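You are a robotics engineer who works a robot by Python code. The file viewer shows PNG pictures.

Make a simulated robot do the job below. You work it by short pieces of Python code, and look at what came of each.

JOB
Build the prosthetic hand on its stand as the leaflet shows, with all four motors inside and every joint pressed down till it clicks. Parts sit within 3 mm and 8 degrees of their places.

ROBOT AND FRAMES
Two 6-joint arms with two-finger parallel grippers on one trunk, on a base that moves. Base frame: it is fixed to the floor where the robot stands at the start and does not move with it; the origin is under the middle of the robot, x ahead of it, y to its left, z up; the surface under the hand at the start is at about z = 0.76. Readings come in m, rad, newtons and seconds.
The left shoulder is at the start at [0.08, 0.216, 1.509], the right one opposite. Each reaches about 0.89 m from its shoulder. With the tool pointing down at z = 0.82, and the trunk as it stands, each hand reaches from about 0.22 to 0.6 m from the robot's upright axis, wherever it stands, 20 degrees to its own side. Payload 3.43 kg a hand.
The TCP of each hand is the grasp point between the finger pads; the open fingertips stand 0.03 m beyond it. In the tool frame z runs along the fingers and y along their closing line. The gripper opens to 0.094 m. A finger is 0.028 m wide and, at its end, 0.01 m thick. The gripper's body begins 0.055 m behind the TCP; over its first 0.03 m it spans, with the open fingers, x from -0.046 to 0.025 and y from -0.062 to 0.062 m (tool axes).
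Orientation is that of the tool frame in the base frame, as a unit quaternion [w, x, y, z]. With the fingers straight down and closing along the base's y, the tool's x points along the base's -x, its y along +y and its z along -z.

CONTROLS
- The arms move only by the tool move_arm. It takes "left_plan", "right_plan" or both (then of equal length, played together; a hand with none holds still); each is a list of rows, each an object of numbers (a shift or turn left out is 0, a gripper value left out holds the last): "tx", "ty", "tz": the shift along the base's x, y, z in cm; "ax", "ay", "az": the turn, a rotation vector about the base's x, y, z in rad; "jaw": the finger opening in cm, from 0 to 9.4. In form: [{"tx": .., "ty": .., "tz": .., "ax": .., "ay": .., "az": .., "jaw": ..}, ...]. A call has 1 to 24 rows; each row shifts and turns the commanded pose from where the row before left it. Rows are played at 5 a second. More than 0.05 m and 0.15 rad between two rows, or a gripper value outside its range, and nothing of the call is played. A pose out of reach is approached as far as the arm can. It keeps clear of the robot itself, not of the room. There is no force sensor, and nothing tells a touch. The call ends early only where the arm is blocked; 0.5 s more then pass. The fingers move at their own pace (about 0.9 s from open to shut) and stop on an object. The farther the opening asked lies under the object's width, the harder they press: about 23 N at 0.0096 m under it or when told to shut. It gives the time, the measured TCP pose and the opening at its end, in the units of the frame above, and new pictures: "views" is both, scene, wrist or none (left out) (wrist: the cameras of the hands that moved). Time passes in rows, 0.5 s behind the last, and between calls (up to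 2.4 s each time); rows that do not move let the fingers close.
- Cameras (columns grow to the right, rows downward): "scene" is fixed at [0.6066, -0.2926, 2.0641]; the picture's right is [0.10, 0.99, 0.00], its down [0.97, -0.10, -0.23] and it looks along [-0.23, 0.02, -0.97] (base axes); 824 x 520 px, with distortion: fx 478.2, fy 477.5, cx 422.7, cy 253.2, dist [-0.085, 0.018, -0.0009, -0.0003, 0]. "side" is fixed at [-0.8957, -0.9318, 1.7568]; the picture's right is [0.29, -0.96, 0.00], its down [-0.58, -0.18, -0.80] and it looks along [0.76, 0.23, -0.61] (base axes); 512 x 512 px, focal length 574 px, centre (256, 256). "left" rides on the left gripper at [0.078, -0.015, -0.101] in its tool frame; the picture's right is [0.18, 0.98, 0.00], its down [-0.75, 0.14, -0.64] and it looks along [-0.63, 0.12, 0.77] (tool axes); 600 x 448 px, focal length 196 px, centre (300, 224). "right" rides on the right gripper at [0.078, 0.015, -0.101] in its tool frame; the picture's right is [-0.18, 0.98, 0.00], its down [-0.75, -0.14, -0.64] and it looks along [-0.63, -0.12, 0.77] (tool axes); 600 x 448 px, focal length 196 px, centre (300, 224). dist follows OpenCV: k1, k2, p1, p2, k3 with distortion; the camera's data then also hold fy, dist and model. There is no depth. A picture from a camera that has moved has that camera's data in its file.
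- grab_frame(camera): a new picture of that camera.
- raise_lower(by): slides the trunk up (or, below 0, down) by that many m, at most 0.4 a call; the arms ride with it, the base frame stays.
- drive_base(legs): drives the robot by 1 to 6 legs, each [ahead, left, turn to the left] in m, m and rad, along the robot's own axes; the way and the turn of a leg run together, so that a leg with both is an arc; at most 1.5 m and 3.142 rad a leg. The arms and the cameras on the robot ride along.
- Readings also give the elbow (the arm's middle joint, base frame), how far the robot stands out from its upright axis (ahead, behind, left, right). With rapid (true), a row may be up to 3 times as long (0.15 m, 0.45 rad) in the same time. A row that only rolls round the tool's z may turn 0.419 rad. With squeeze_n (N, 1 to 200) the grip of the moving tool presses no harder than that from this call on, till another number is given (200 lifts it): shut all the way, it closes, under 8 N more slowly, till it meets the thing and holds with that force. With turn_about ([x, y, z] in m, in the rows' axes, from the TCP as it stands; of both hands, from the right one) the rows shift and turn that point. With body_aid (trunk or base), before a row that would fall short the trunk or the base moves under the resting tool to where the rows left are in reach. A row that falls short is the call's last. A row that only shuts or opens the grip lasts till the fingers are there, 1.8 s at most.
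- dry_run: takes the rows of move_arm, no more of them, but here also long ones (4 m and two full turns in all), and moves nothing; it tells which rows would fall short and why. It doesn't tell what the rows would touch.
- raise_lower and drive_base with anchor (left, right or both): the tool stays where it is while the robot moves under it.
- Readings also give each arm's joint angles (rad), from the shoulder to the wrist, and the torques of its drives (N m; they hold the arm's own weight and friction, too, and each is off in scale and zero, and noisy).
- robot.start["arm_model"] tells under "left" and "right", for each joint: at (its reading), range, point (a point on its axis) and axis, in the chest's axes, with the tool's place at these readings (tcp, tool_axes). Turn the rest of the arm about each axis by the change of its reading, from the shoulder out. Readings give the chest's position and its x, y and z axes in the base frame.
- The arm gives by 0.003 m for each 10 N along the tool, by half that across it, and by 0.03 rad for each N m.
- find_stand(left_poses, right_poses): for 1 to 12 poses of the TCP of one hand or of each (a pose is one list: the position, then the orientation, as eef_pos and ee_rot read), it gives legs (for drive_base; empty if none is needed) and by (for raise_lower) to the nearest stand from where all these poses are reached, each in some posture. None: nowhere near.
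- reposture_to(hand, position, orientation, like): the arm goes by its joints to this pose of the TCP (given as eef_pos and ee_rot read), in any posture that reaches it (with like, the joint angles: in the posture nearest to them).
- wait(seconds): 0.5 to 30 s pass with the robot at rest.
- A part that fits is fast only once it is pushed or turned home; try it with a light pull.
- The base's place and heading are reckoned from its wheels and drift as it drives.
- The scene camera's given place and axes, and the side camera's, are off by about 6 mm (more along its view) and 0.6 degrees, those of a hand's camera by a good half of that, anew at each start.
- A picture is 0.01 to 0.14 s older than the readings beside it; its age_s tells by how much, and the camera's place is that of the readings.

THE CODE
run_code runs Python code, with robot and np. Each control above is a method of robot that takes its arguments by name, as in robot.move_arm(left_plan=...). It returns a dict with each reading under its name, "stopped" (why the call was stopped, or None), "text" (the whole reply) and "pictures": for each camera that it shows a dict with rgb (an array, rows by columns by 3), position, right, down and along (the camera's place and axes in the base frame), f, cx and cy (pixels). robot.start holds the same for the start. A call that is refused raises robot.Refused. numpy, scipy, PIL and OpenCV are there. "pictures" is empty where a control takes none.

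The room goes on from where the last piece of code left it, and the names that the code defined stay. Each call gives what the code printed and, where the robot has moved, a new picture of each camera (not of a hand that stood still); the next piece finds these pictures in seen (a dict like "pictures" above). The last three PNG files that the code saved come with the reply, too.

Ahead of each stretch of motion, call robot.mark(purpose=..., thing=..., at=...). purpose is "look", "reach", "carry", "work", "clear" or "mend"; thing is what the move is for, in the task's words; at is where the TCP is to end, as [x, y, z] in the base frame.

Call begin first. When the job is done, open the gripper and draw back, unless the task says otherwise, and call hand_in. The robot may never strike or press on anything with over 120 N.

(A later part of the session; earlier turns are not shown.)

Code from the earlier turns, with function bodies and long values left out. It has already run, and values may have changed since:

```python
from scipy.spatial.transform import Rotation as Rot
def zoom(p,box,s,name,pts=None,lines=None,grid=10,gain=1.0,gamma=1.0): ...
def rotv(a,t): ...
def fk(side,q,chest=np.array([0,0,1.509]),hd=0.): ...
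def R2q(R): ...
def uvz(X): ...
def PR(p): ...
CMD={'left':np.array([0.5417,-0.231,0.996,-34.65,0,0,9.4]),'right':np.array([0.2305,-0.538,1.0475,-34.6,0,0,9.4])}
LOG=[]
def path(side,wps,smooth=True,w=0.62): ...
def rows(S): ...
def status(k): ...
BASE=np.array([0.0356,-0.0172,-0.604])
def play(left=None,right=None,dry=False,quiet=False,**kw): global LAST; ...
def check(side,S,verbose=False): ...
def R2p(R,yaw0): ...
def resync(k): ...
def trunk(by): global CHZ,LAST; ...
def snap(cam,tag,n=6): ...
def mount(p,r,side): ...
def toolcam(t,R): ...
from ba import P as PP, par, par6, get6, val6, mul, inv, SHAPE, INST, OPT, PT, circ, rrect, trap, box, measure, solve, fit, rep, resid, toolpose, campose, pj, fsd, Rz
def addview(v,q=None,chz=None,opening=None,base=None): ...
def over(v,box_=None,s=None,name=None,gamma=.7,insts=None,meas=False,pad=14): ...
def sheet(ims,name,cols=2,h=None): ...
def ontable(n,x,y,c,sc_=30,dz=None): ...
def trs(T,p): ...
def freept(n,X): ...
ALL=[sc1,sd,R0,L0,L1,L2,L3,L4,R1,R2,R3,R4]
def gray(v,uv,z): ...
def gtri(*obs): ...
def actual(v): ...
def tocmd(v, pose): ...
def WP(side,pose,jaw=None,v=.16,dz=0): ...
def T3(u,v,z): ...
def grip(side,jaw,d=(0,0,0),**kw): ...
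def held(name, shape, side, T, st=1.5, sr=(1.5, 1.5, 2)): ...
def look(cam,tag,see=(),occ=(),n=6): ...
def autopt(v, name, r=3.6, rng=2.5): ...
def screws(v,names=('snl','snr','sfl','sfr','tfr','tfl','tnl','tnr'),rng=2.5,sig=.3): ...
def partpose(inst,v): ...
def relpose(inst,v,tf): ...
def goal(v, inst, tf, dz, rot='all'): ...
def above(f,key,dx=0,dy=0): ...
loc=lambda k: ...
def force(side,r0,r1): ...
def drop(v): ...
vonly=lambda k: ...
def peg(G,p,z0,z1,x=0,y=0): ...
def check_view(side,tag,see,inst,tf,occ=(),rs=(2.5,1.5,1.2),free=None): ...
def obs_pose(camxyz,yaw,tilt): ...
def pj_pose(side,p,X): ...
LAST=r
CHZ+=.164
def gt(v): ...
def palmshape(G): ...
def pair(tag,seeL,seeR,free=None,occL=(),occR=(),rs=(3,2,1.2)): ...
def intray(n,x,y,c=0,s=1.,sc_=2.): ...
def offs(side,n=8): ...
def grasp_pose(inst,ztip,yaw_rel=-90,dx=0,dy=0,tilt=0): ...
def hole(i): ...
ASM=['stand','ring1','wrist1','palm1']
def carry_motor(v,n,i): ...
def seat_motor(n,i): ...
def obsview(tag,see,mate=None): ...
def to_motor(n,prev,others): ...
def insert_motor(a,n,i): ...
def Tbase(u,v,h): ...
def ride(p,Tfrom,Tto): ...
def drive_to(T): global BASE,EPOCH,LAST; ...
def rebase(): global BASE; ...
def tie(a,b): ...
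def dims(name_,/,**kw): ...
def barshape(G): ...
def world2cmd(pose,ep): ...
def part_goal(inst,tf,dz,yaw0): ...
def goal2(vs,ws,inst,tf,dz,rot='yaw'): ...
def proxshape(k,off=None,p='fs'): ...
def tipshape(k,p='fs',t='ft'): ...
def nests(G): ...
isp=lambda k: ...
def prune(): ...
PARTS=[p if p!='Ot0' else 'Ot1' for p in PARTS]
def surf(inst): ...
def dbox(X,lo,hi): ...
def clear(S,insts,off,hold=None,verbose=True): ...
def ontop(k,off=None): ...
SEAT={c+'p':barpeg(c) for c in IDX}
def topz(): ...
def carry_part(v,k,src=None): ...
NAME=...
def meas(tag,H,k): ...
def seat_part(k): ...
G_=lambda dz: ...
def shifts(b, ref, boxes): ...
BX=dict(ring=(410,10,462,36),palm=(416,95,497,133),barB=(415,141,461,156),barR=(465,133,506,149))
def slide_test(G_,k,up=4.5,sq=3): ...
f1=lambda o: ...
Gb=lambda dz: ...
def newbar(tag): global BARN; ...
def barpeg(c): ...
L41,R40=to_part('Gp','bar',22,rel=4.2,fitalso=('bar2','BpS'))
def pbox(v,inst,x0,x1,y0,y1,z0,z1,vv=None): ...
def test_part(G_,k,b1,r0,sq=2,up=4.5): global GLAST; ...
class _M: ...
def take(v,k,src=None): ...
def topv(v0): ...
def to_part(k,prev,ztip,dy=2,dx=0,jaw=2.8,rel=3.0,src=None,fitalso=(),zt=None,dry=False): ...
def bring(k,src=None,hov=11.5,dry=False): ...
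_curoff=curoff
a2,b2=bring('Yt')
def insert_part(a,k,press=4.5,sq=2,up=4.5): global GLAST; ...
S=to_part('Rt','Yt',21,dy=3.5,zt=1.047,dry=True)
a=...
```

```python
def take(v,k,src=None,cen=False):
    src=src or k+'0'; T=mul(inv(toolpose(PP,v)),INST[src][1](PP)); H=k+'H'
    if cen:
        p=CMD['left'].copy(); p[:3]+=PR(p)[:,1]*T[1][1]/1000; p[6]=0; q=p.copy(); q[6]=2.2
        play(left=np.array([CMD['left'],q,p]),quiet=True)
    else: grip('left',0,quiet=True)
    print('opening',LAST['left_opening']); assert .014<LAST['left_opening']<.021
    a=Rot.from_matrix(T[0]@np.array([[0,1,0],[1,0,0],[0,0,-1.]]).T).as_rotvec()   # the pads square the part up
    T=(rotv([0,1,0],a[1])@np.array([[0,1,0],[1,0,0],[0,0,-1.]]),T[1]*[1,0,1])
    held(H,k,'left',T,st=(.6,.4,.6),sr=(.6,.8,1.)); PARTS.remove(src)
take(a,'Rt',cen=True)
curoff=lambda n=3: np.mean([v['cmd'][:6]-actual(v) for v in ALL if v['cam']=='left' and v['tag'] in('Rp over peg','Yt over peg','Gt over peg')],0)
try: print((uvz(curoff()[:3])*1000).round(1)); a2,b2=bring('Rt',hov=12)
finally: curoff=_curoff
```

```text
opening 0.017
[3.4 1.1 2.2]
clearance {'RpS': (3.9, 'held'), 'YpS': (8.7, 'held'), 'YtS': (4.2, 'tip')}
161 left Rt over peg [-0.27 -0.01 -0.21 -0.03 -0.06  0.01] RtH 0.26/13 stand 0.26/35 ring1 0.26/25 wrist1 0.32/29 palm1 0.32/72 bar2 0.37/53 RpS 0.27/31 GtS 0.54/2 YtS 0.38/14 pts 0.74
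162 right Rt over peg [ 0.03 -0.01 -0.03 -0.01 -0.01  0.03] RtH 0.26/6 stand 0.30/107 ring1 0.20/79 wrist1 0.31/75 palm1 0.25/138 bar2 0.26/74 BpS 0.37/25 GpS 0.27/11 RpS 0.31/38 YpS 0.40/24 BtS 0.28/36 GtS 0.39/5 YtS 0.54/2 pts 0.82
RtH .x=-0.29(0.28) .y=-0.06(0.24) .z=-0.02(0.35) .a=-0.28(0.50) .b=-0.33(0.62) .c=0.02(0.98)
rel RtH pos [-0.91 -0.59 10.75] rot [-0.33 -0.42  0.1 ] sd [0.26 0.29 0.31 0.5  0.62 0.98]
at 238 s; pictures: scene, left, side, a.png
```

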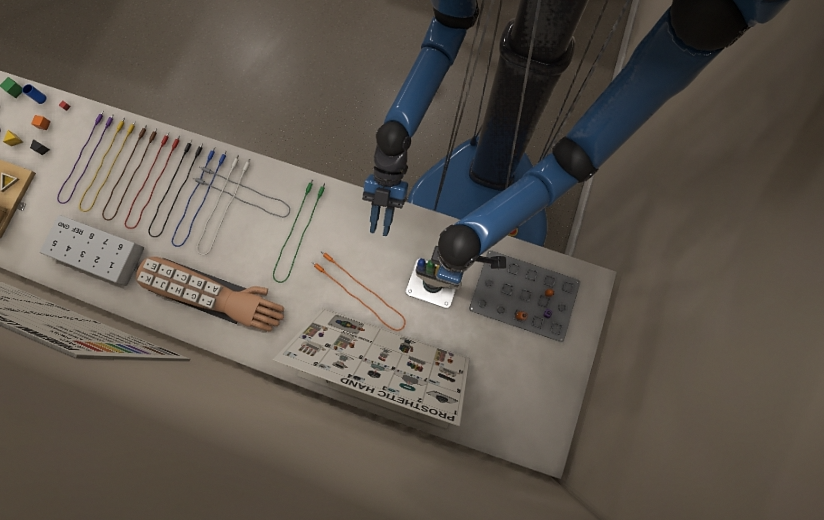

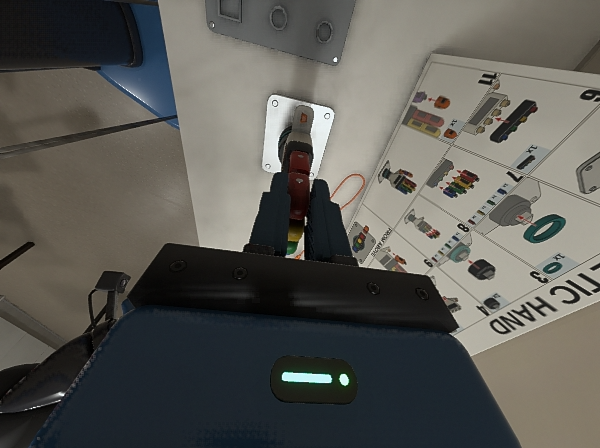

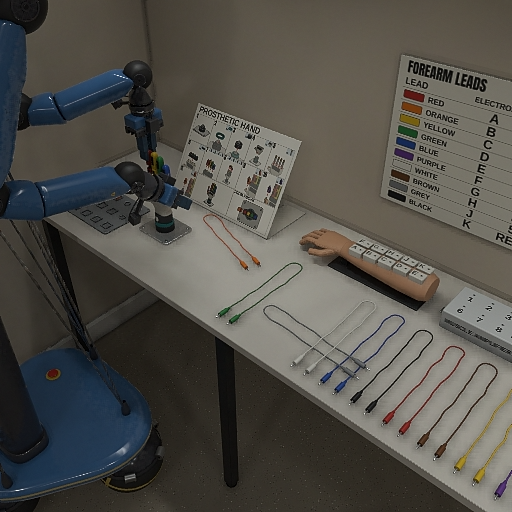

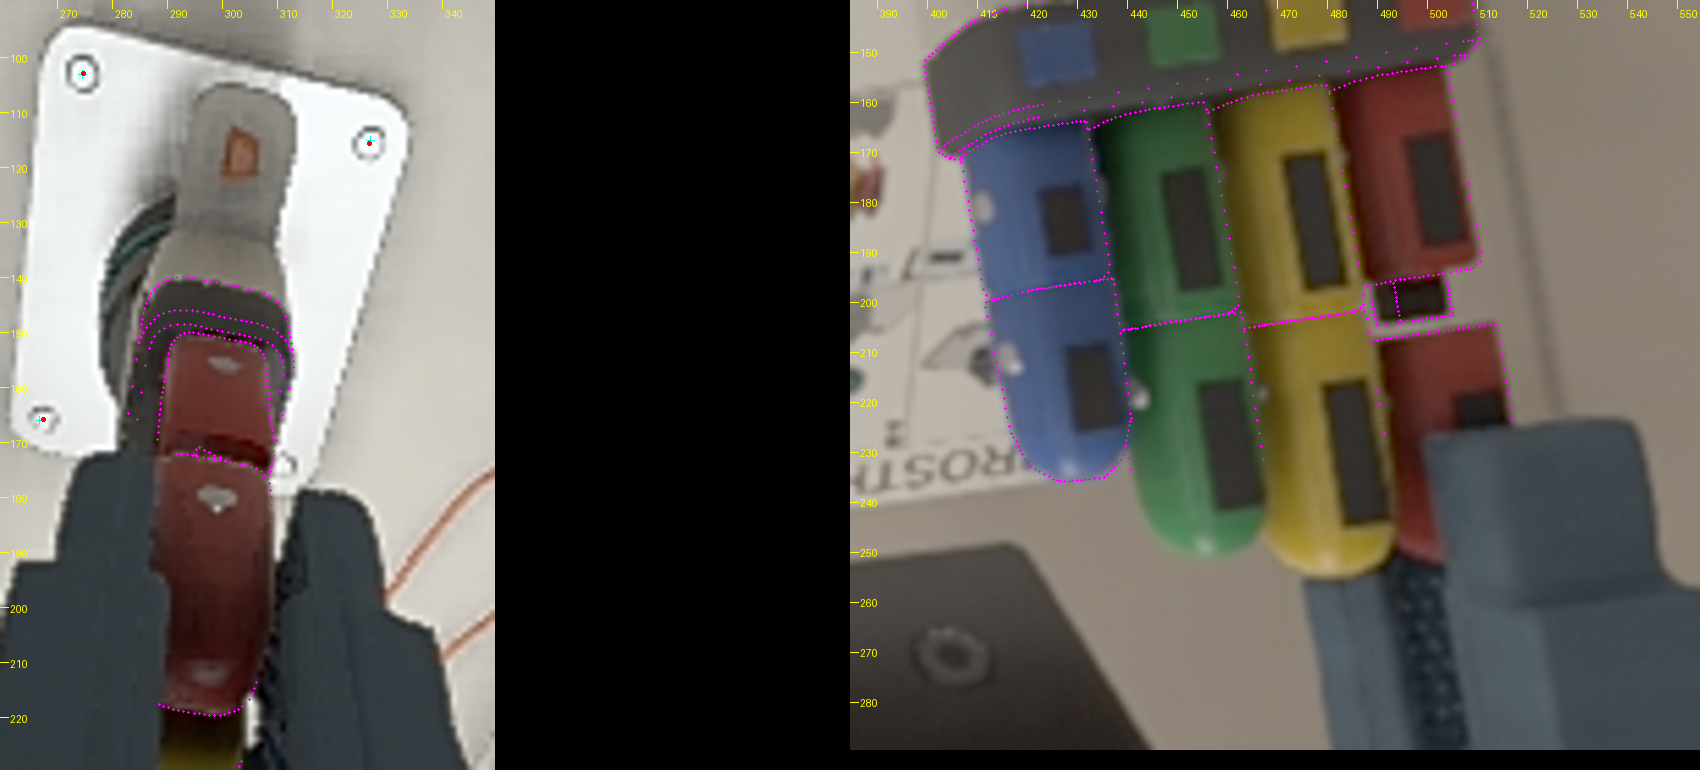

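```python
ok=insert_part(a2,'Rt',press=5,sq=2,up=4)
```

```text
rel RtH pos [-0.91 -0.59 10.75] rot [-0.33 -0.42  0.1 ] sd [0.26 0.29 0.31 0.5  0.62 0.98]
force by hand N [ 2.6 -0.5 -3.3] fk-cmd mm [-0.1 -0.3 -0.5] dtq [ 0.42 -0.07 -1.07 -0.44  0.34  0.03]
force by hand N [ 4.3 -0.3 -8.2] fk-cmd mm [-0.2 -0.8  2.6] dtq [ 0.75 -1.97 -2.45 -0.8   0.49  0.02]
163 left pressed [-1.25  0.79 -0.22  0.04 -0.04  0.01] RtH 0.33/9 stand 0.24/43 ring1 0.27/23 wrist1 0.36/27 palm1 0.36/62 bar2 0.37/55 RpS 0.33/23 YtS 0.35/3 pts 0.71
164 right pressed [-0.43  0.09 -0.01  0.03 -0.03  0.08] RtH 0.75/1 stand 0.33/105 ring1 0.22/74 wrist1 0.32/72 palm1 0.25/139 bar2 0.25/74 BpS 0.39/24 GpS 0.27/10 RpS 0.35/9 YpS 0.32/22 BtS 0.28/36 GtS 0.23/5 YtS 0.71/5 pts 0.98
rel RtH pos [ 0.32 -0.02  0.35] rot [-0.54 -0.27 -0.03] sd [0.12 0.19 0.42 0.06 0.05 0.08]
opening 0.0183
force by hand N [1.  0.6 3.6] fk-cmd mm [-0.8 -0.3 -3.3] dtq [-0.09  2.29  0.77 -0.32 -0.03  0.03]
==> vs pressed {'palm': (0.4, -0.4), 'bar': (0.6, -0.4), 'part': (1.0, 0.6)} vs rest {'palm': (0.2, 0.0), 'bar': (0.2, 0.0), 'ring': (0.4, -0.6)}
FAST
at 242 s; pictures: scene, left, side, a.png
```

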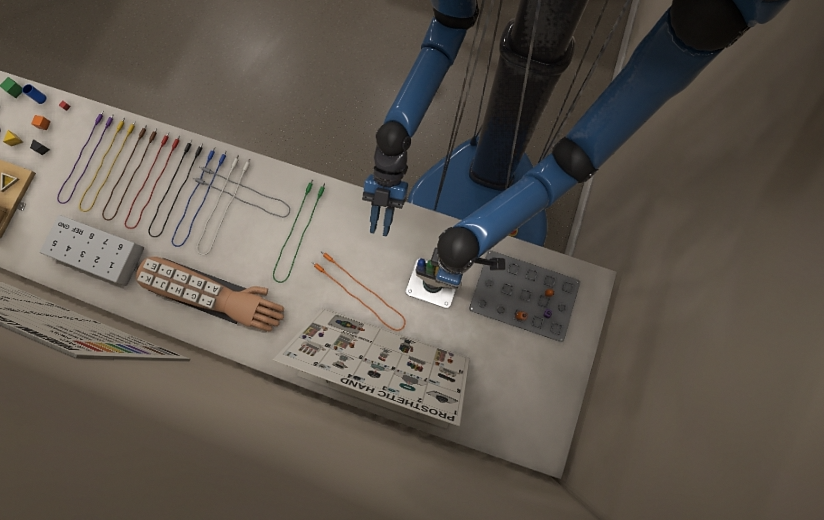

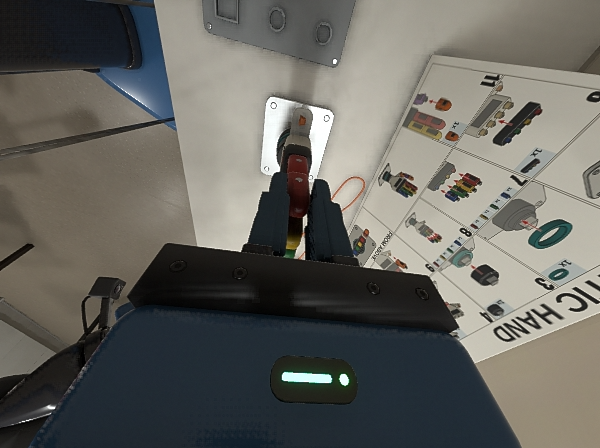

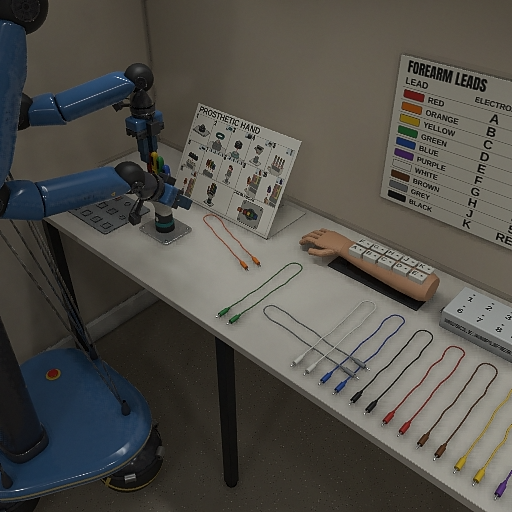

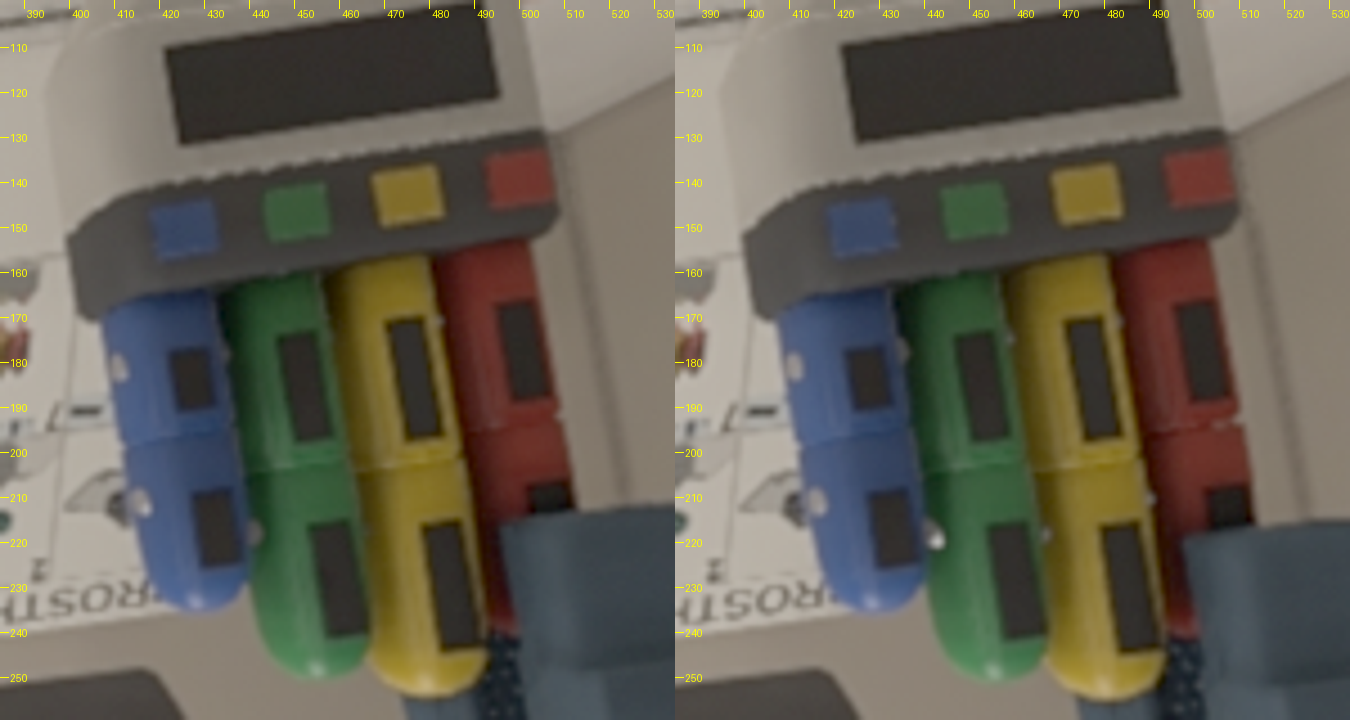

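```python
for i,(r,c) in list(enumerate(LOG))[-78:]:
    if 'left_joint angles' not in r: continue
    q=np.array(r['left_joint angles']); p0,_,_=fk('left',q,np.array([BASE[0],BASE[1],CHZ]),BASE[2]); u=uvz(c['left'][:3])
    if u[1]>0.03: continue
    print(i,'t%.0f'%r['t'],(u*1000).round(1),'jaw',c['left'][6],'op',r['left_opening'],'fk-cmd',(uvz(p0-c['left'][:3])*1000).round(1),'eef-cmd',(uvz(np.array(r['left_eef_pos'])-c['left'][:3])*1000).round(1),'chz',r['chest position'][2],'tq',np.array(r['left_joint torques'])[[0,1,3]].round(1))
bb=look('right','seam',[],n=16); drop(bb)
zoom(bb,(400,150,530,240),11,'a.png',gamma=.5)
```

```text
60 t107 [ 245.6 -191.2  990. ] jaw 3.6 op 0.0358 fk-cmd [ 95.7 444.2   0.3] eef-cmd [-0.9  2.8  0.3] chz 1.5069 tq [0.4 3.5 5.7]
61 t108 [ 245.6 -191.2  990. ] jaw 3.6 op 0.0358 fk-cmd [ 95.7 444.2   0.3] eef-cmd [-1.   3.   0.2] chz 1.5069 tq [0.6 3.3 5.8]
62 t110 [ 245.6 -191.2  990. ] jaw 3.6 op 0.0358 fk-cmd [ 95.7 444.2   0.3] eef-cmd [-1.1  3.   0.3] chz 1.5069 tq [0.6 3.4 5.8]
75 t138 [460.3 -86.5 983. ] jaw 0.0 op 0.0177 fk-cmd [-0.3 -0.8  0.1] eef-cmd [ 0.6  3.3 -1.1] chz 1.5085 tq [ 0.8 12.8  6.1]
76 t139 [460.8 -86.1 975.9] jaw 0.0 op 0.0177 fk-cmd [-0.2 -0.5  0.4] eef-cmd [ 1.1  3.5 -1.2] chz 1.5085 tq [ 0.6 13.6  5.6]
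77 t140 [460.8 -86.1 966.6] jaw 0.0 op 0.0177 fk-cmd [ 1.  -1.4  4.3] eef-cmd [0.8 2.9 4.7] chz 1.5098 tq [0.  9.1 2.4]
78 t141 [460.8 -86.1 974.8] jaw 0.0 op 0.0177 fk-cmd [-0.8  0.  -0.9] eef-cmd [ 0.5  4.1 -0.5] chz 1.5093 tq [ 1.1 13.6  5.6]
79 t142 [460.8 -86.1 965.6] jaw 0.0 op 0.0177 fk-cmd [ 1.7 -0.8  5. ] eef-cmd [0.7 3.9 6.2] chz 1.5071 tq [0.1 8.8 2.1]
80 t144 [460.8 -86.1 975.9] jaw 0.0 op 0.0188 fk-cmd [-0.7 -0.1 -0.7] eef-cmd [-0.4  3.5 -1.4] chz 1.5074 tq [ 0.9 13.5  6. ]
81 t145 [460.8 -86.1 962.9] jaw 0.0 op 0.0179 fk-cmd [ 1.4 -1.5  7.4] eef-cmd [0.8 3.5 9.1] chz 1.5088 tq [-0.4  4.8  0.6]
82 t146 [460.8 -86.1 974.9] jaw 0.0 op 0.0187 fk-cmd [ 0.1 -0.1 -0.3] eef-cmd [ 1.4  4.2 -0.7] chz 1.509 tq [ 0.4 12.8  6.2]
83 t148 [460.8 -86.1 970.9] jaw 0.0 op 0.0187 fk-cmd [ 0.  -0.4  0.5] eef-cmd [ 0.1  3.1 -0.3] chz 1.509 tq [ 0.4 12.5  5.9]
84 t148 [460.8 -86.1 970.9] jaw 4.2 op 0.0416 fk-cmd [-0.3 -0.2 -0.2] eef-cmd [ 0.2  3.  -0.6] chz 1.509 tq [ 0.6 12.9  5.8]
85 t150 [460.6 -53.8 941.5] jaw 4.2 op 0.0416 fk-cmd [-0.3  0.   0.2] eef-cmd [0.3 3.9 0.4] chz 1.509 tq [ 0.5 12.6  6.1]
86 t151 [460.6 -53.8 941.5] jaw 0.0 op 0.0297 fk-cmd [-0.7  0.3 -1. ] eef-cmd [0.6 3.7 0.2] chz 1.509 tq [ 0.6 12.5  5.5]
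87 t152 [460.6 -53.8 935.5] jaw 0.0 op 0.0297 fk-cmd [ 1.2 -0.7  4.5] eef-cmd [2.1 3.6 5.4] chz 1.5071 tq [0.8 7.7 1.8]
88 t154 [460.6 -53.8 946. ] jaw 0.0 op 0.0302 fk-cmd [-0.2 -1.6 -2. ] eef-cmd [ 1.2  2.6 -4. ] chz 1.5074 tq [ 0.1 14.6  7.4]
89 t155 [460.6 -53.8 946. ] jaw 4.2 op 0.0423 fk-cmd [ 1.2 -1.9  0.5] eef-cmd [ 3.   3.  -1.6] chz 1.5085 tq [ 0.2 12.8  5.6]
92 t164 [460.5 -62.7 987.5] jaw 0.0 op 0.0181 fk-cmd [-0.2 -0.9 -0.9] eef-cmd [ 0.6  2.9 -0.9] chz 1.5073 tq [ 0.6 12.2  6.1]
93 t165 [461.  -62.  980.1] jaw 0.0 op 0.0181 fk-cmd [-0.2 -0.8 -1.2] eef-cmd [ 1.3  2.5 -0.6] chz 1.5073 tq [ 0.6 12.9  5.8]
94 t166 [461.  -62.  971.1] jaw 0.0 op 0.0181 fk-cmd [ 0.8 -2.   3.5] eef-cmd [1.3 2.  4.3] chz 1.5078 tq [0.7 8.7 2.5]
95 t168 [461.  -62.  980.1] jaw 0.0 op 0.0187 fk-cmd [ 0.6 -0.9 -1.8] eef-cmd [ 1.   2.7 -2.8] chz 1.5059 tq [ 0.9 14.3  7. ]
96 t168 [461.  -62.  980.1] jaw 3.0 op 0.0298 fk-cmd [ 0.8 -1.1 -1.3] eef-cmd [ 1.7  3.1 -2.5] chz 1.506 tq [ 0.5 12.2  5.9]
99 t176 [459.5 -19.2 986.2] jaw 0.0 op 0.0178 fk-cmd [ 0.8 -1.1  0.1] eef-cmd [ 1.2  3.1 -0.4] chz 1.5059 tq [ 0.6 11.2  6.1]
100 t178 [460.2 -18.8 979.6] jaw 0.0 op 0.0178 fk-cmd [ 0.5 -0.2 -2. ] eef-cmd [ 1.6  3.4 -1.9] chz 1.5059 tq [ 0.4 11.7  5.5]
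101 t179 [460.2 -18.8 970.6] jaw 0.0 op 0.0178 fk-cmd [ 1.8 -1.   3.8] eef-cmd [0.4 3.2 5.1] chz 1.5086 tq [-0.3  7.4  2.1]
102 t180 [460.2 -18.8 979.6] jaw 0.0 op 0.0191 fk-cmd [-0.9  0.4 -3.3] eef-cmd [ 2.3  2.4 -2.8] chz 1.5069 tq [ 1.  12.6  6.7]
103 t181 [460.2 -18.8 979.6] jaw 3.0 op 0.0302 fk-cmd [ 0.4 -0.1 -1.3] eef-cmd [ 1.8  3.3 -1.6] chz 1.5077 tq [ 0.5 11.6  5.5]
106 t189 [460.3 -41.9 999.1] jaw 0.0 op 0.0182 fk-cmd [-0.6  0.4 -2.2] eef-cmd [ 1.4  2.8 -1.4] chz 1.5076 tq [ 0.5 11.9  6. ]
107 t191 [461.  -43.  982.8] jaw 0.0 op 0.0182 fk-cmd [-0.8  1.2 -2.5] eef-cmd [ 1.1  3.7 -2.2] chz 1.5076 tq [ 0.6 12.5  5.8]
108 t192 [461.  -43.  973.8] jaw 0.0 op 0.0182 fk-cmd [ 0.5 -0.1  2.1] eef-cmd [2.  3.4 3.1] chz 1.5085 tq [-0.   8.5  3.7]
109 t193 [461.  -43.  982.8] jaw 0.0 op 0.019 fk-cmd [-0.3 -0.7 -3.4] eef-cmd [ 0.1  3.4 -3. ] chz 1.5074 tq [ 1.  13.7  7.3]
110 t194 [461.  -43.  982.8] jaw 3.0 op 0.03 fk-cmd [-0.1 -0.8 -2.4] eef-cmd [ 1.5  2.7 -1.3] chz 1.5075 tq [ 0.5 11.6  5.8]
113 t201 [ 461.5  -86.9 1016.4] jaw 0.0 op 0.0171 fk-cmd [-0.2 -1.2 -2. ] eef-cmd [ 1.7  1.6 -2.2] chz 1.5074 tq [ 0.4 13.4  6. ]
114 t202 [ 461.9  -86.6 1009. ] jaw 0.0 op 0.0171 fk-cmd [-0.4 -0.8 -0.5] eef-cmd [ 1.7  2.6 -1.2] chz 1.5079 tq [ 1.  11.1  4.7]
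115 t204 [461.9 -86.6 999.5] jaw 0.0 op 0.0171 fk-cmd [ 0.3 -1.8  1.7] eef-cmd [1.2 3.  2.7] chz 1.5082 tq [0.6 9.2 3.5]
116 t205 [ 461.9  -86.6 1009. ] jaw 0.0 op 0.018 fk-cmd [-0.5  0.2 -2.7] eef-cmd [ 1.   4.1 -2.8] chz 1.5077 tq [ 0.6 15.2  6.9]
117 t206 [ 461.9  -86.6 1009. ] jaw 3.0 op 0.0299 fk-cmd [-0.6  0.2 -1.4] eef-cmd [ 0.5  2.6 -1. ] chz 1.5079 tq [ 0.7 12.8  5.6]
120 t213 [ 460.9  -63.  1027.7] jaw 0.0 op 0.0172 fk-cmd [-1.2 -0.6 -1.7] eef-cmd [ 0.7  2.3 -2.3] chz 1.5078 tq [ 0.7 12.7  6.1]
121 t214 [ 462.2  -63.1 1019. ] jaw 0.0 op 0.0172 fk-cmd [ 0.1 -0.8 -0.4] eef-cmd [2.1 2.8 1.8] chz 1.5081 tq [ 0.9 11.4  4.4]
122 t216 [ 462.2  -63.1 1009. ] jaw 0.0 op 0.0172 fk-cmd [-0.3 -1.2  2.8] eef-cmd [1.1 2.7 3.5] chz 1.5082 tq [0.9 7.8 1.8]
123 t217 [ 462.2  -63.1 1018.5] jaw 0.0 op 0.0185 fk-cmd [-1.5 -0.7 -2.6] eef-cmd [ 0.5  3.5 -2.2] chz 1.5076 tq [ 0.7 14.8  7.1]
124 t218 [ 462.2  -63.1 1018.5] jaw 3.0 op 0.0307 fk-cmd [-0.7 -0.9 -1.4] eef-cmd [-0.4  3.4 -1. ] chz 1.5074 tq [ 0.6 12.3  5.8]
127 t226 [ 460.9  -41.6 1039.7] jaw 0.0 op 0.0169 fk-cmd [-0.  -0.5 -1.7] eef-cmd [ 0.4  3.  -1.6] chz 1.509 tq [ 0.6 12.   5.4]
128 t226 [ 460.9  -42.3 1034.5] jaw 0.0 op 0.0169 fk-cmd [-0.3 -0.7  0.3] eef-cmd [1.4 3.2 1.1] chz 1.508 tq [ 0.4 10.4  4.2]
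129 t228 [ 460.9  -42.3 1024.5] jaw 0.0 op 0.0169 fk-cmd [ 1.1 -0.6  2.8] eef-cmd [0.5 3.5 3.8] chz 1.5076 tq [0.1 7.3 2.1]
130 t229 [ 460.9  -42.3 1034. ] jaw 0.0 op 0.0177 fk-cmd [-0.2 -0.4 -3. ] eef-cmd [ 1.7  3.3 -4.1] chz 1.5073 tq [ 0.6 14.2  7. ]
131 t230 [ 460.9  -42.3 1034. ] jaw 3.0 op 0.0295 fk-cmd [ 0.1 -1.  -2. ] eef-cmd [ 1.9  2.8 -2. ] chz 1.507 tq [ 0.6 11.8  5.6]
134 t238 [ 460.5  -17.2 1026.1] jaw 0.0 op 0.017 fk-cmd [-1.5 -0.7 -2.7] eef-cmd [-1.2  2.4 -1.8] chz 1.5069 tq [ 0.7 11.3  6. ]
135 t239 [ 461.4  -16.7 1019.8] jaw 0.0 op 0.017 fk-cmd [ 0.1 -0.3 -0.5] eef-cmd [ 1.2  4.2 -0.3] chz 1.5081 tq [ 1.1 11.2  4.9]
136 t240 [ 461.4  -16.7 1010.3] jaw 0.0 op 0.017 fk-cmd [ 0.2 -0.8  2.6] eef-cmd [0.8 4.3 2.9] chz 1.5075 tq [1.5 9.3 3.6]
137 t242 [ 461.4  -16.7 1019.3] jaw 0.0 op 0.0183 fk-cmd [-0.6 -0.6 -3.3] eef-cmd [ 0.8  3.5 -3.8] chz 1.5071 tq [ 0.6 13.6  6.8]
at 242 s; pictures: a.png
```

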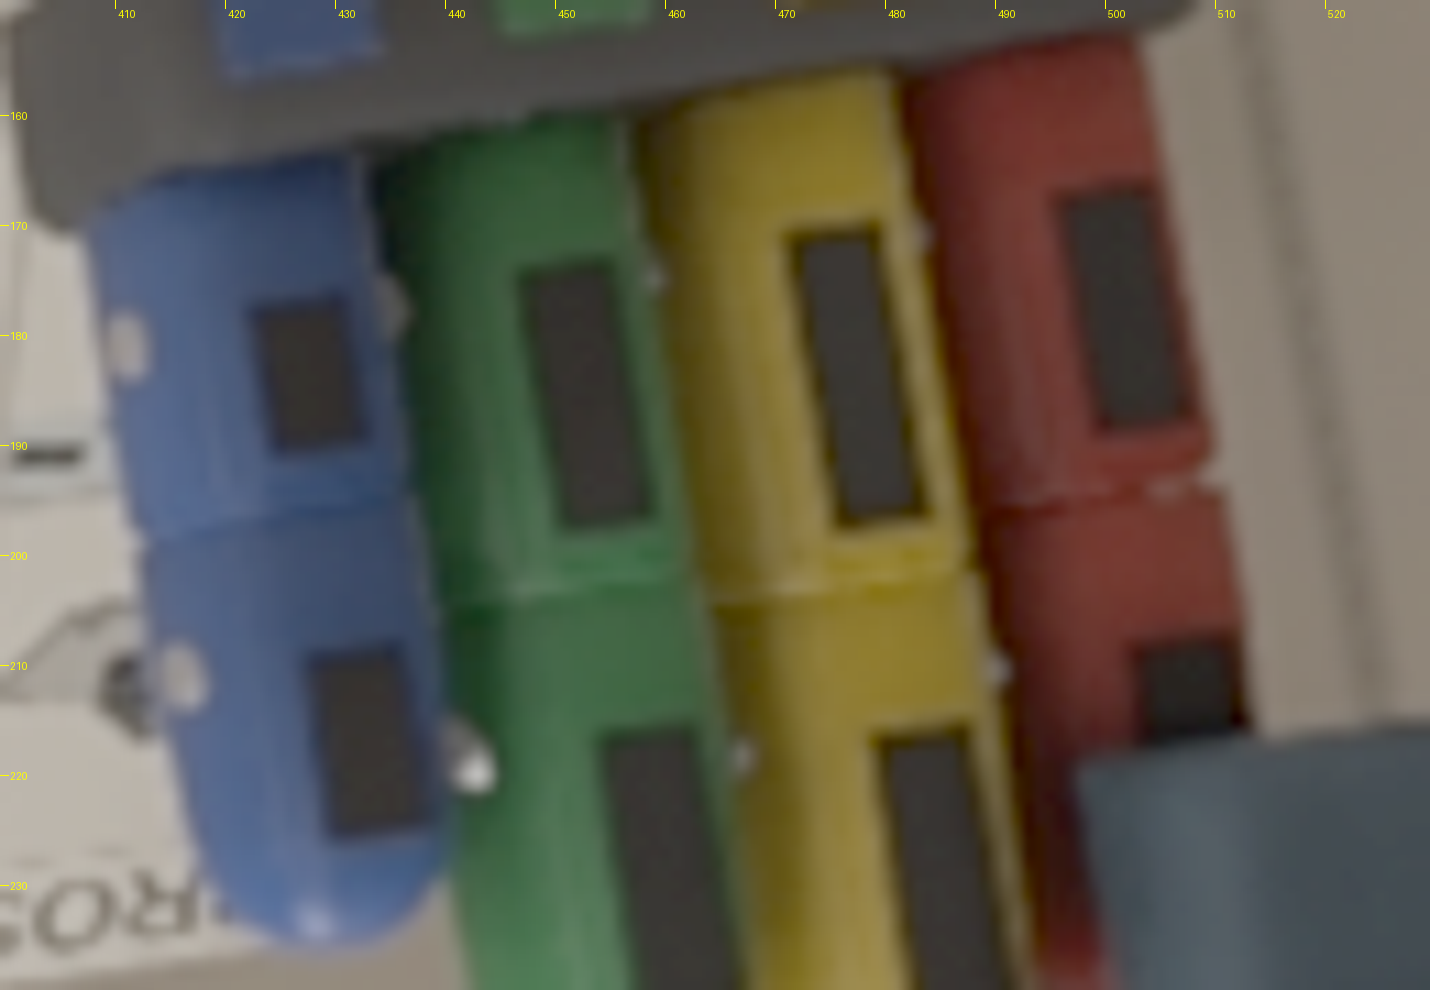

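```python
G_,r0=GLAST; ref_pull=bb
robot.mark(purpose='work',thing=NAME['Rt']+': press fully home',at=list(G_(0)[:3]))
p=lambda dz:np.r_[G_(dz),0]
play(left=np.array([CMD['left'],p(2.5),p(2.5),p(2.5),p(0),p(-2.5),p(-4.5)]),quiet=True,squeeze_n=200); print(LAST['left_opening']); force('left',r0,LAST)
b3=look('right','press2',[],n=16); drop(b3)
B=dict(palm=(416,100,470,133),bar=(415,141,461,157),low=(492,160,511,192),tip=(498,199,516,213),ytip=(474,210,494,248))
print(f1(shifts(b3,ref_pull,B)))
sheet([zoom(v,(460,160,530,235),10,None,gamma=.5) for v in (ref_pull,b3)],'a.png')
```

```text
0.0174
force by hand N [ -0.5  -3.4 -13.2] fk-cmd mm [ 0.2 -0.6  4.1] dtq [-1.21 -4.39 -4.03  0.44  0.46  0.04]
{'palm': (-1.2, 0.4), 'bar': (-1.6, 0.4), 'low': (-1.8, -0.2), 'tip': (-2.0, -0.8), 'ytip': (-1.6, -0.6)}
at 243 s; pictures: scene, side, a.png
```

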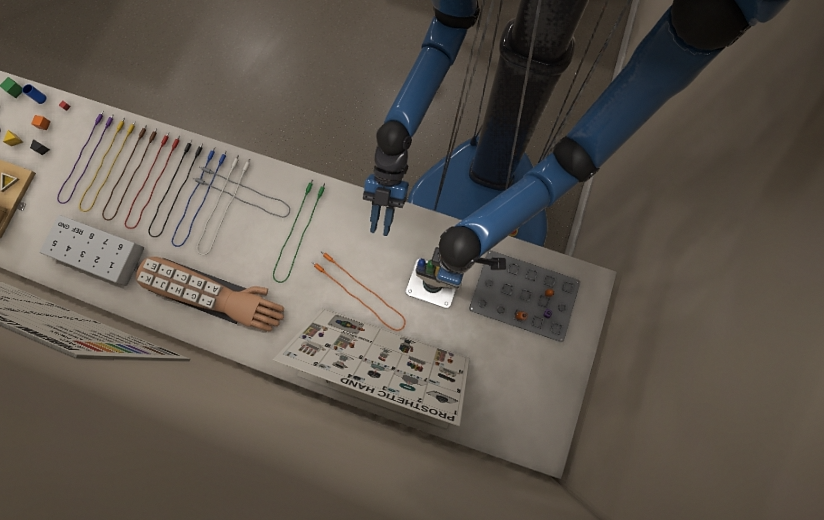

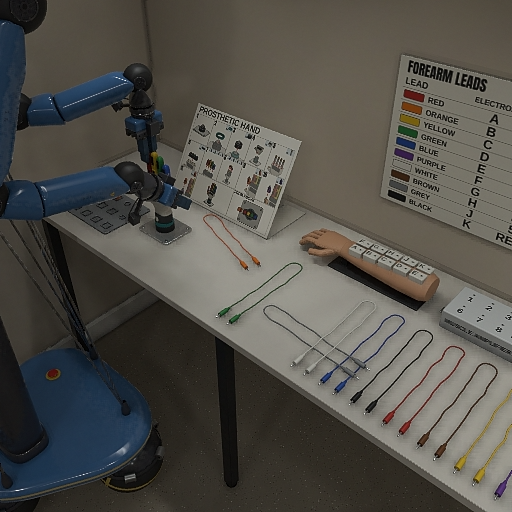

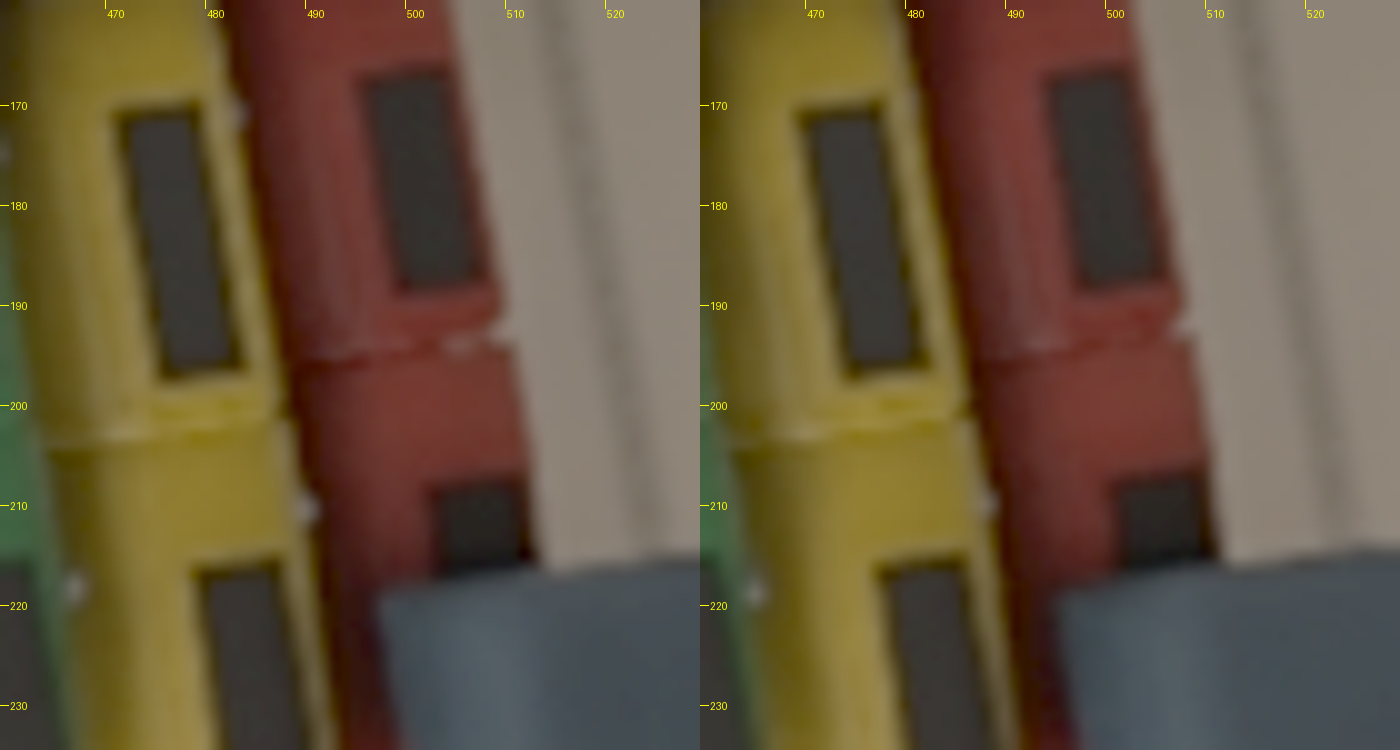

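```python
ASM.remove('RtS'); G2=lambda dz:G_(dz+2.2)
ok=test_part(G2,'Rt',b3,r0,sq=2,up=4); print(ASM)
```

```text
Traceback (most recent call last):
  File "code113", line 2, in <module>
    ok=test_part(G2,'Rt',b3,r0,sq=2,up=4); print(ASM)
  File "code84", line 15, in test_part
    H=k+'H'; B=dict(palm=(416,100,470,133),bar=(415,141,461,157),part=pbox(b1,H,-9,-9,-12,11,-2,11))
                                                                      ~~~~^^^^^^^^^^^^^^^^^^^^^^^^^
  File "code84", line 3, in pbox
    T=INST[inst][1](PP,v); X=np.array([trs(T,[x,y,z]) for x in (x0,x1) for y in (y0,y1) for z in (z0,z1)]); p=pj(v,campose(PP,v),X)
  File "code23", line 13, in pf
    return mul(toolpose(G,v if v['cam']==side else v['mate']),loc)
                                                   ~^^^^^^^^
KeyError: 'mate'
at 243 s; pictures: none, as the robot has not moved
```

```python
slide_test(G2,'Rt',up=4,sq=2); force('left',r0,LAST)
b4=look('right','slide2',[],n=16); drop(b4)
print('vs pressed',f1(shifts(b4,b3,B))); print('vs first pull',f1(shifts(b4,ref_pull,B)))
print(f1(shifts(b4,R40,dict(palm=(416,100,470,133),bar=(415,141,461,157),barR=(466,135,505,150),ring=BX['ring']))))
sheet([zoom(v,(460,160,530,235),10,None,gamma=.5) for v in (b3,b4)],'a.png')
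seat_part('Rt'); print(ASM)
```

```text
opening 0.0182
force by hand N [1.5 0.3 3.2] fk-cmd mm [-0.7  0.1 -2.8] dtq [ 0.37  2.31  0.73 -0.33  0.07  0.02]
vs pressed {'palm': (1.2, -0.2), 'bar': (1.4, -0.2), 'low': (1.8, 0.2), 'tip': (1.8, 0.4), 'ytip': (1.6, 0.4)}
vs first pull {'palm': (0.0, 0.0), 'bar': (0.0, 0.0), 'low': (-0.2, 0.0), 'tip': (0.0, 0.0), 'ytip': (0.0, 0.0)}
{'palm': (0.2, 0.0), 'bar': (0.2, 0.0), 'barR': (0.2, -0.2), 'ring': (0.2, -0.4)}
['stand', 'ring1', 'wrist1', 'palm1', 'bar2', 'BpS', 'GpS', 'RpS', 'YpS', 'BtS', 'GtS', 'YtS', 'RtS']
at 244 s; pictures: scene, side, a.png
```

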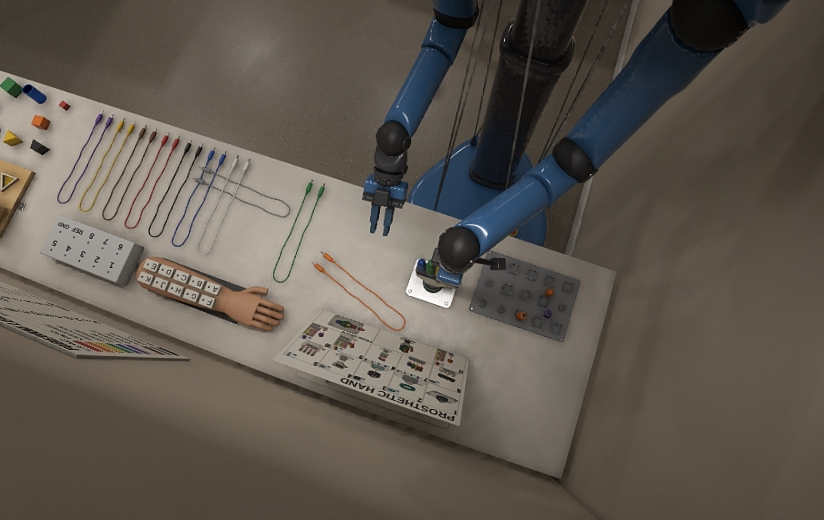

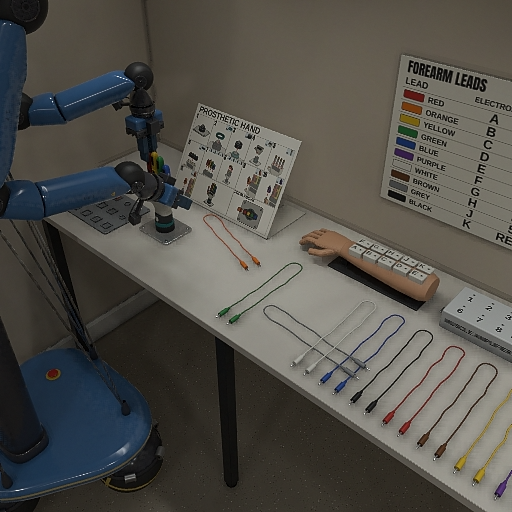

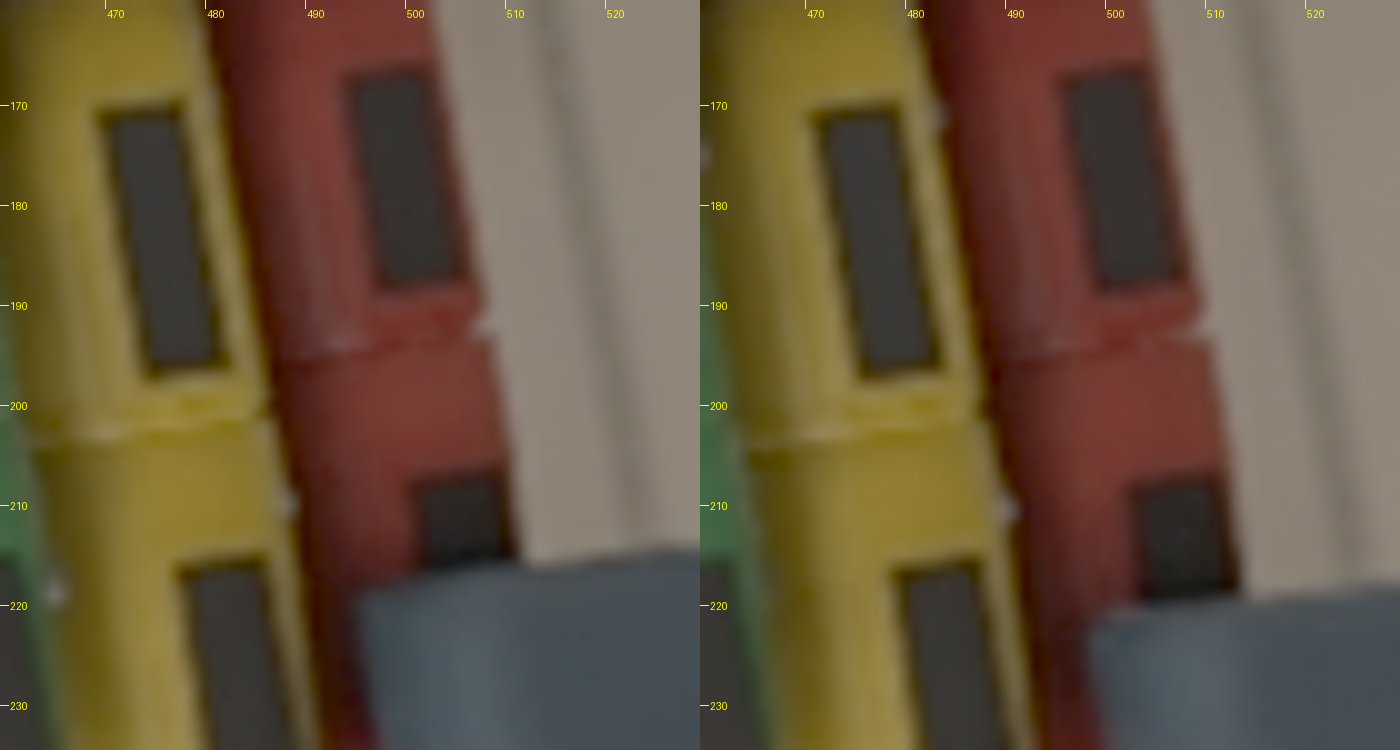

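```python
def pegbox(v,pad=16):
    T=INST['palm1'][1](PP,v); p=pj(v,campose(PP,v),np.array([trs(T,[0,61,38])]))[0]; return (p[0]-pad,p[1]-pad,p[0]+pad,p[1]+pad)
vs=[v for v in ALL if 'palm1' in v['see']]
print([(v['id'],v['cam'],v['tag']) for v in vs])
sel=[v for v in vs if v['id'] in (121,129,137,145,161,160)]
sheet([over(v,pegbox(v),14,insts=['palm1'],gamma=.8) for v in sel],'a.png',cols=3)
```

```text
[(45, 'left', 'at motB'), (46, 'right', 'palm alone'), (47, 'left', 'motor B over hole'), (48, 'right', 'motor B over hole'), (49, 'left', 'motor B in'), (50, 'right', 'motor B in'), (56, 'right', 'motor in'), (57, 'left', 'motor A over hole'), (58, 'right', 'motor A over hole'), (62, 'right', 'motor in'), (63, 'left', 'motor C over hole'), (68, 'right', 'motor in'), (69, 'left', 'motor D over hole'), (71, 'left', 'motor D over hole'), (76, 'right', 'four motors'), (77, 'left', 'four motors'), (80, 'left', 'from bar stand'), (84, 'right', 'bar over motors'), (85, 'right', 'bar near'), (86, 'right', 'bar near'), (87, 'right', 'bar pressed'), (89, 'right', 'bar on'), (93, 'left', 'Bp over peg'), (94, 'right', 'Bp over peg'), (112, 'right', 'after bar'), (113, 'left', 'Gp over peg'), (114, 'right', 'Gp over peg'), (120, 'right', 'after Gp'), (121, 'left', 'Rp over peg'), (122, 'right', 'Rp over peg'), (128, 'right', 'after Rp'), (129, 'left', 'Yp over peg'), (130, 'right', 'Yp over peg'), (136, 'right', 'after Yp'), (137, 'left', 'Bt over peg'), (138, 'right', 'Bt over peg'), (144, 'right', 'after Bt'), (145, 'left', 'Gt over peg'), (146, 'right', 'Gt over peg'), (152, 'right', 'after Gt'), (153, 'left', 'Yt over peg'), (154, 'right', 'Yt over peg'), (160, 'right', 'after Yt'), (161, 'left', 'Rt over peg'), (162, 'right', 'Rt over peg')]
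at 244 s; pictures: a.png
```

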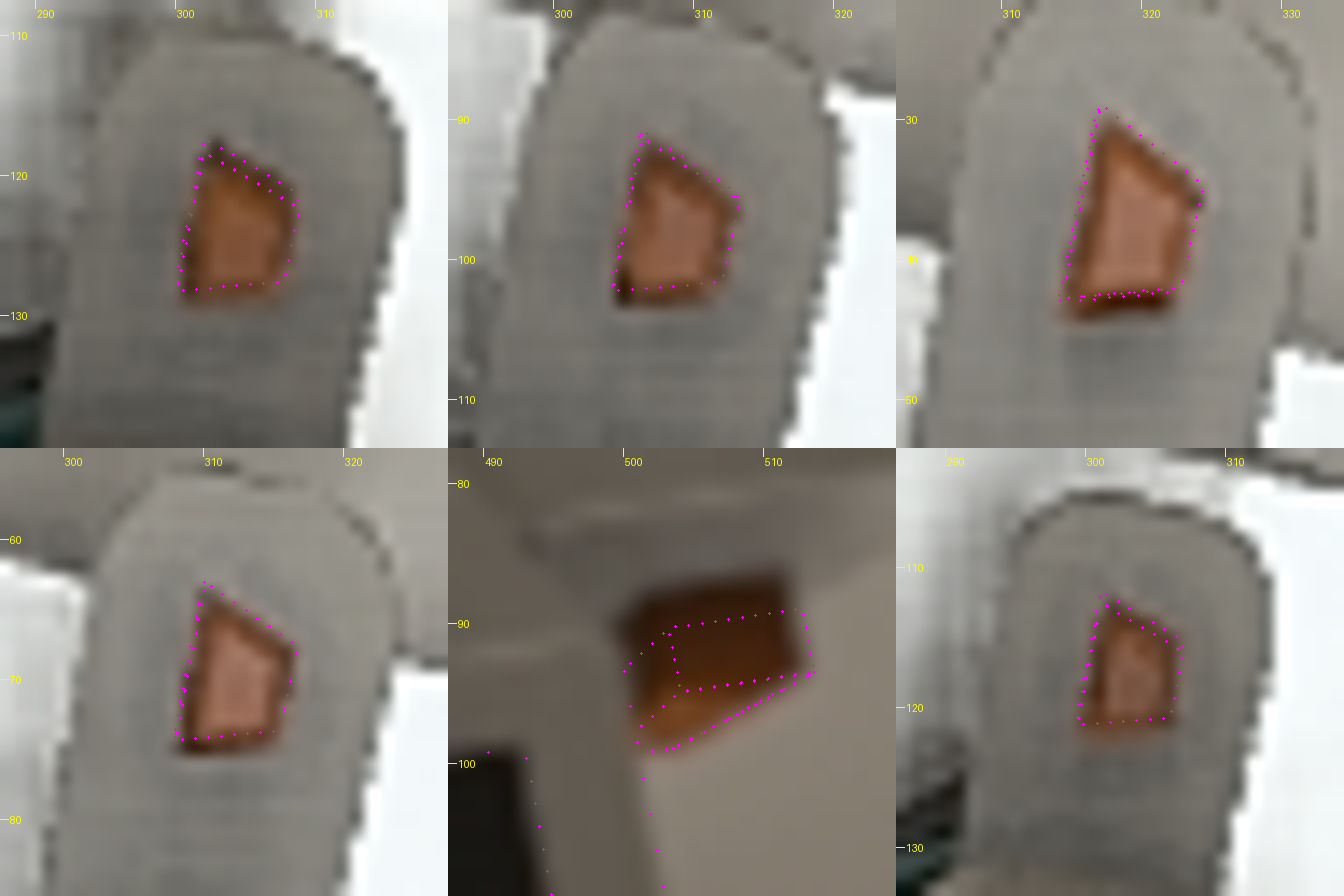

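```python
par('pm.tz',32.8,1.5,True); par('pm.th',8.0,.4,True); par('pm.ty',60.8,1.,True)
vs=[v for v in ALL if v['id'] in (57,63,77,93,94,113,114,120,121,122,128,129,130,136,137,138,144,145,146,152,153,154,160,161,162)]
fit(vs,rs=(2,1.5,1.2),free=lambda q:q.startswith('pm.t')); rep('pm.t')
sheet([over(v,pegbox(v),14,insts=['palm1'],gamma=.8) for v in sel],'a.png',cols=3)
```

```text
pm.t y=60.79(0.03) z=33.14(0.07) d=7.42(0.08) w=10.01(0.11) n=6.18(0.15) c=0.01(0.03) x=0.11(0.04) h=7.84(0.08)
at 244 s; pictures: a.png
```

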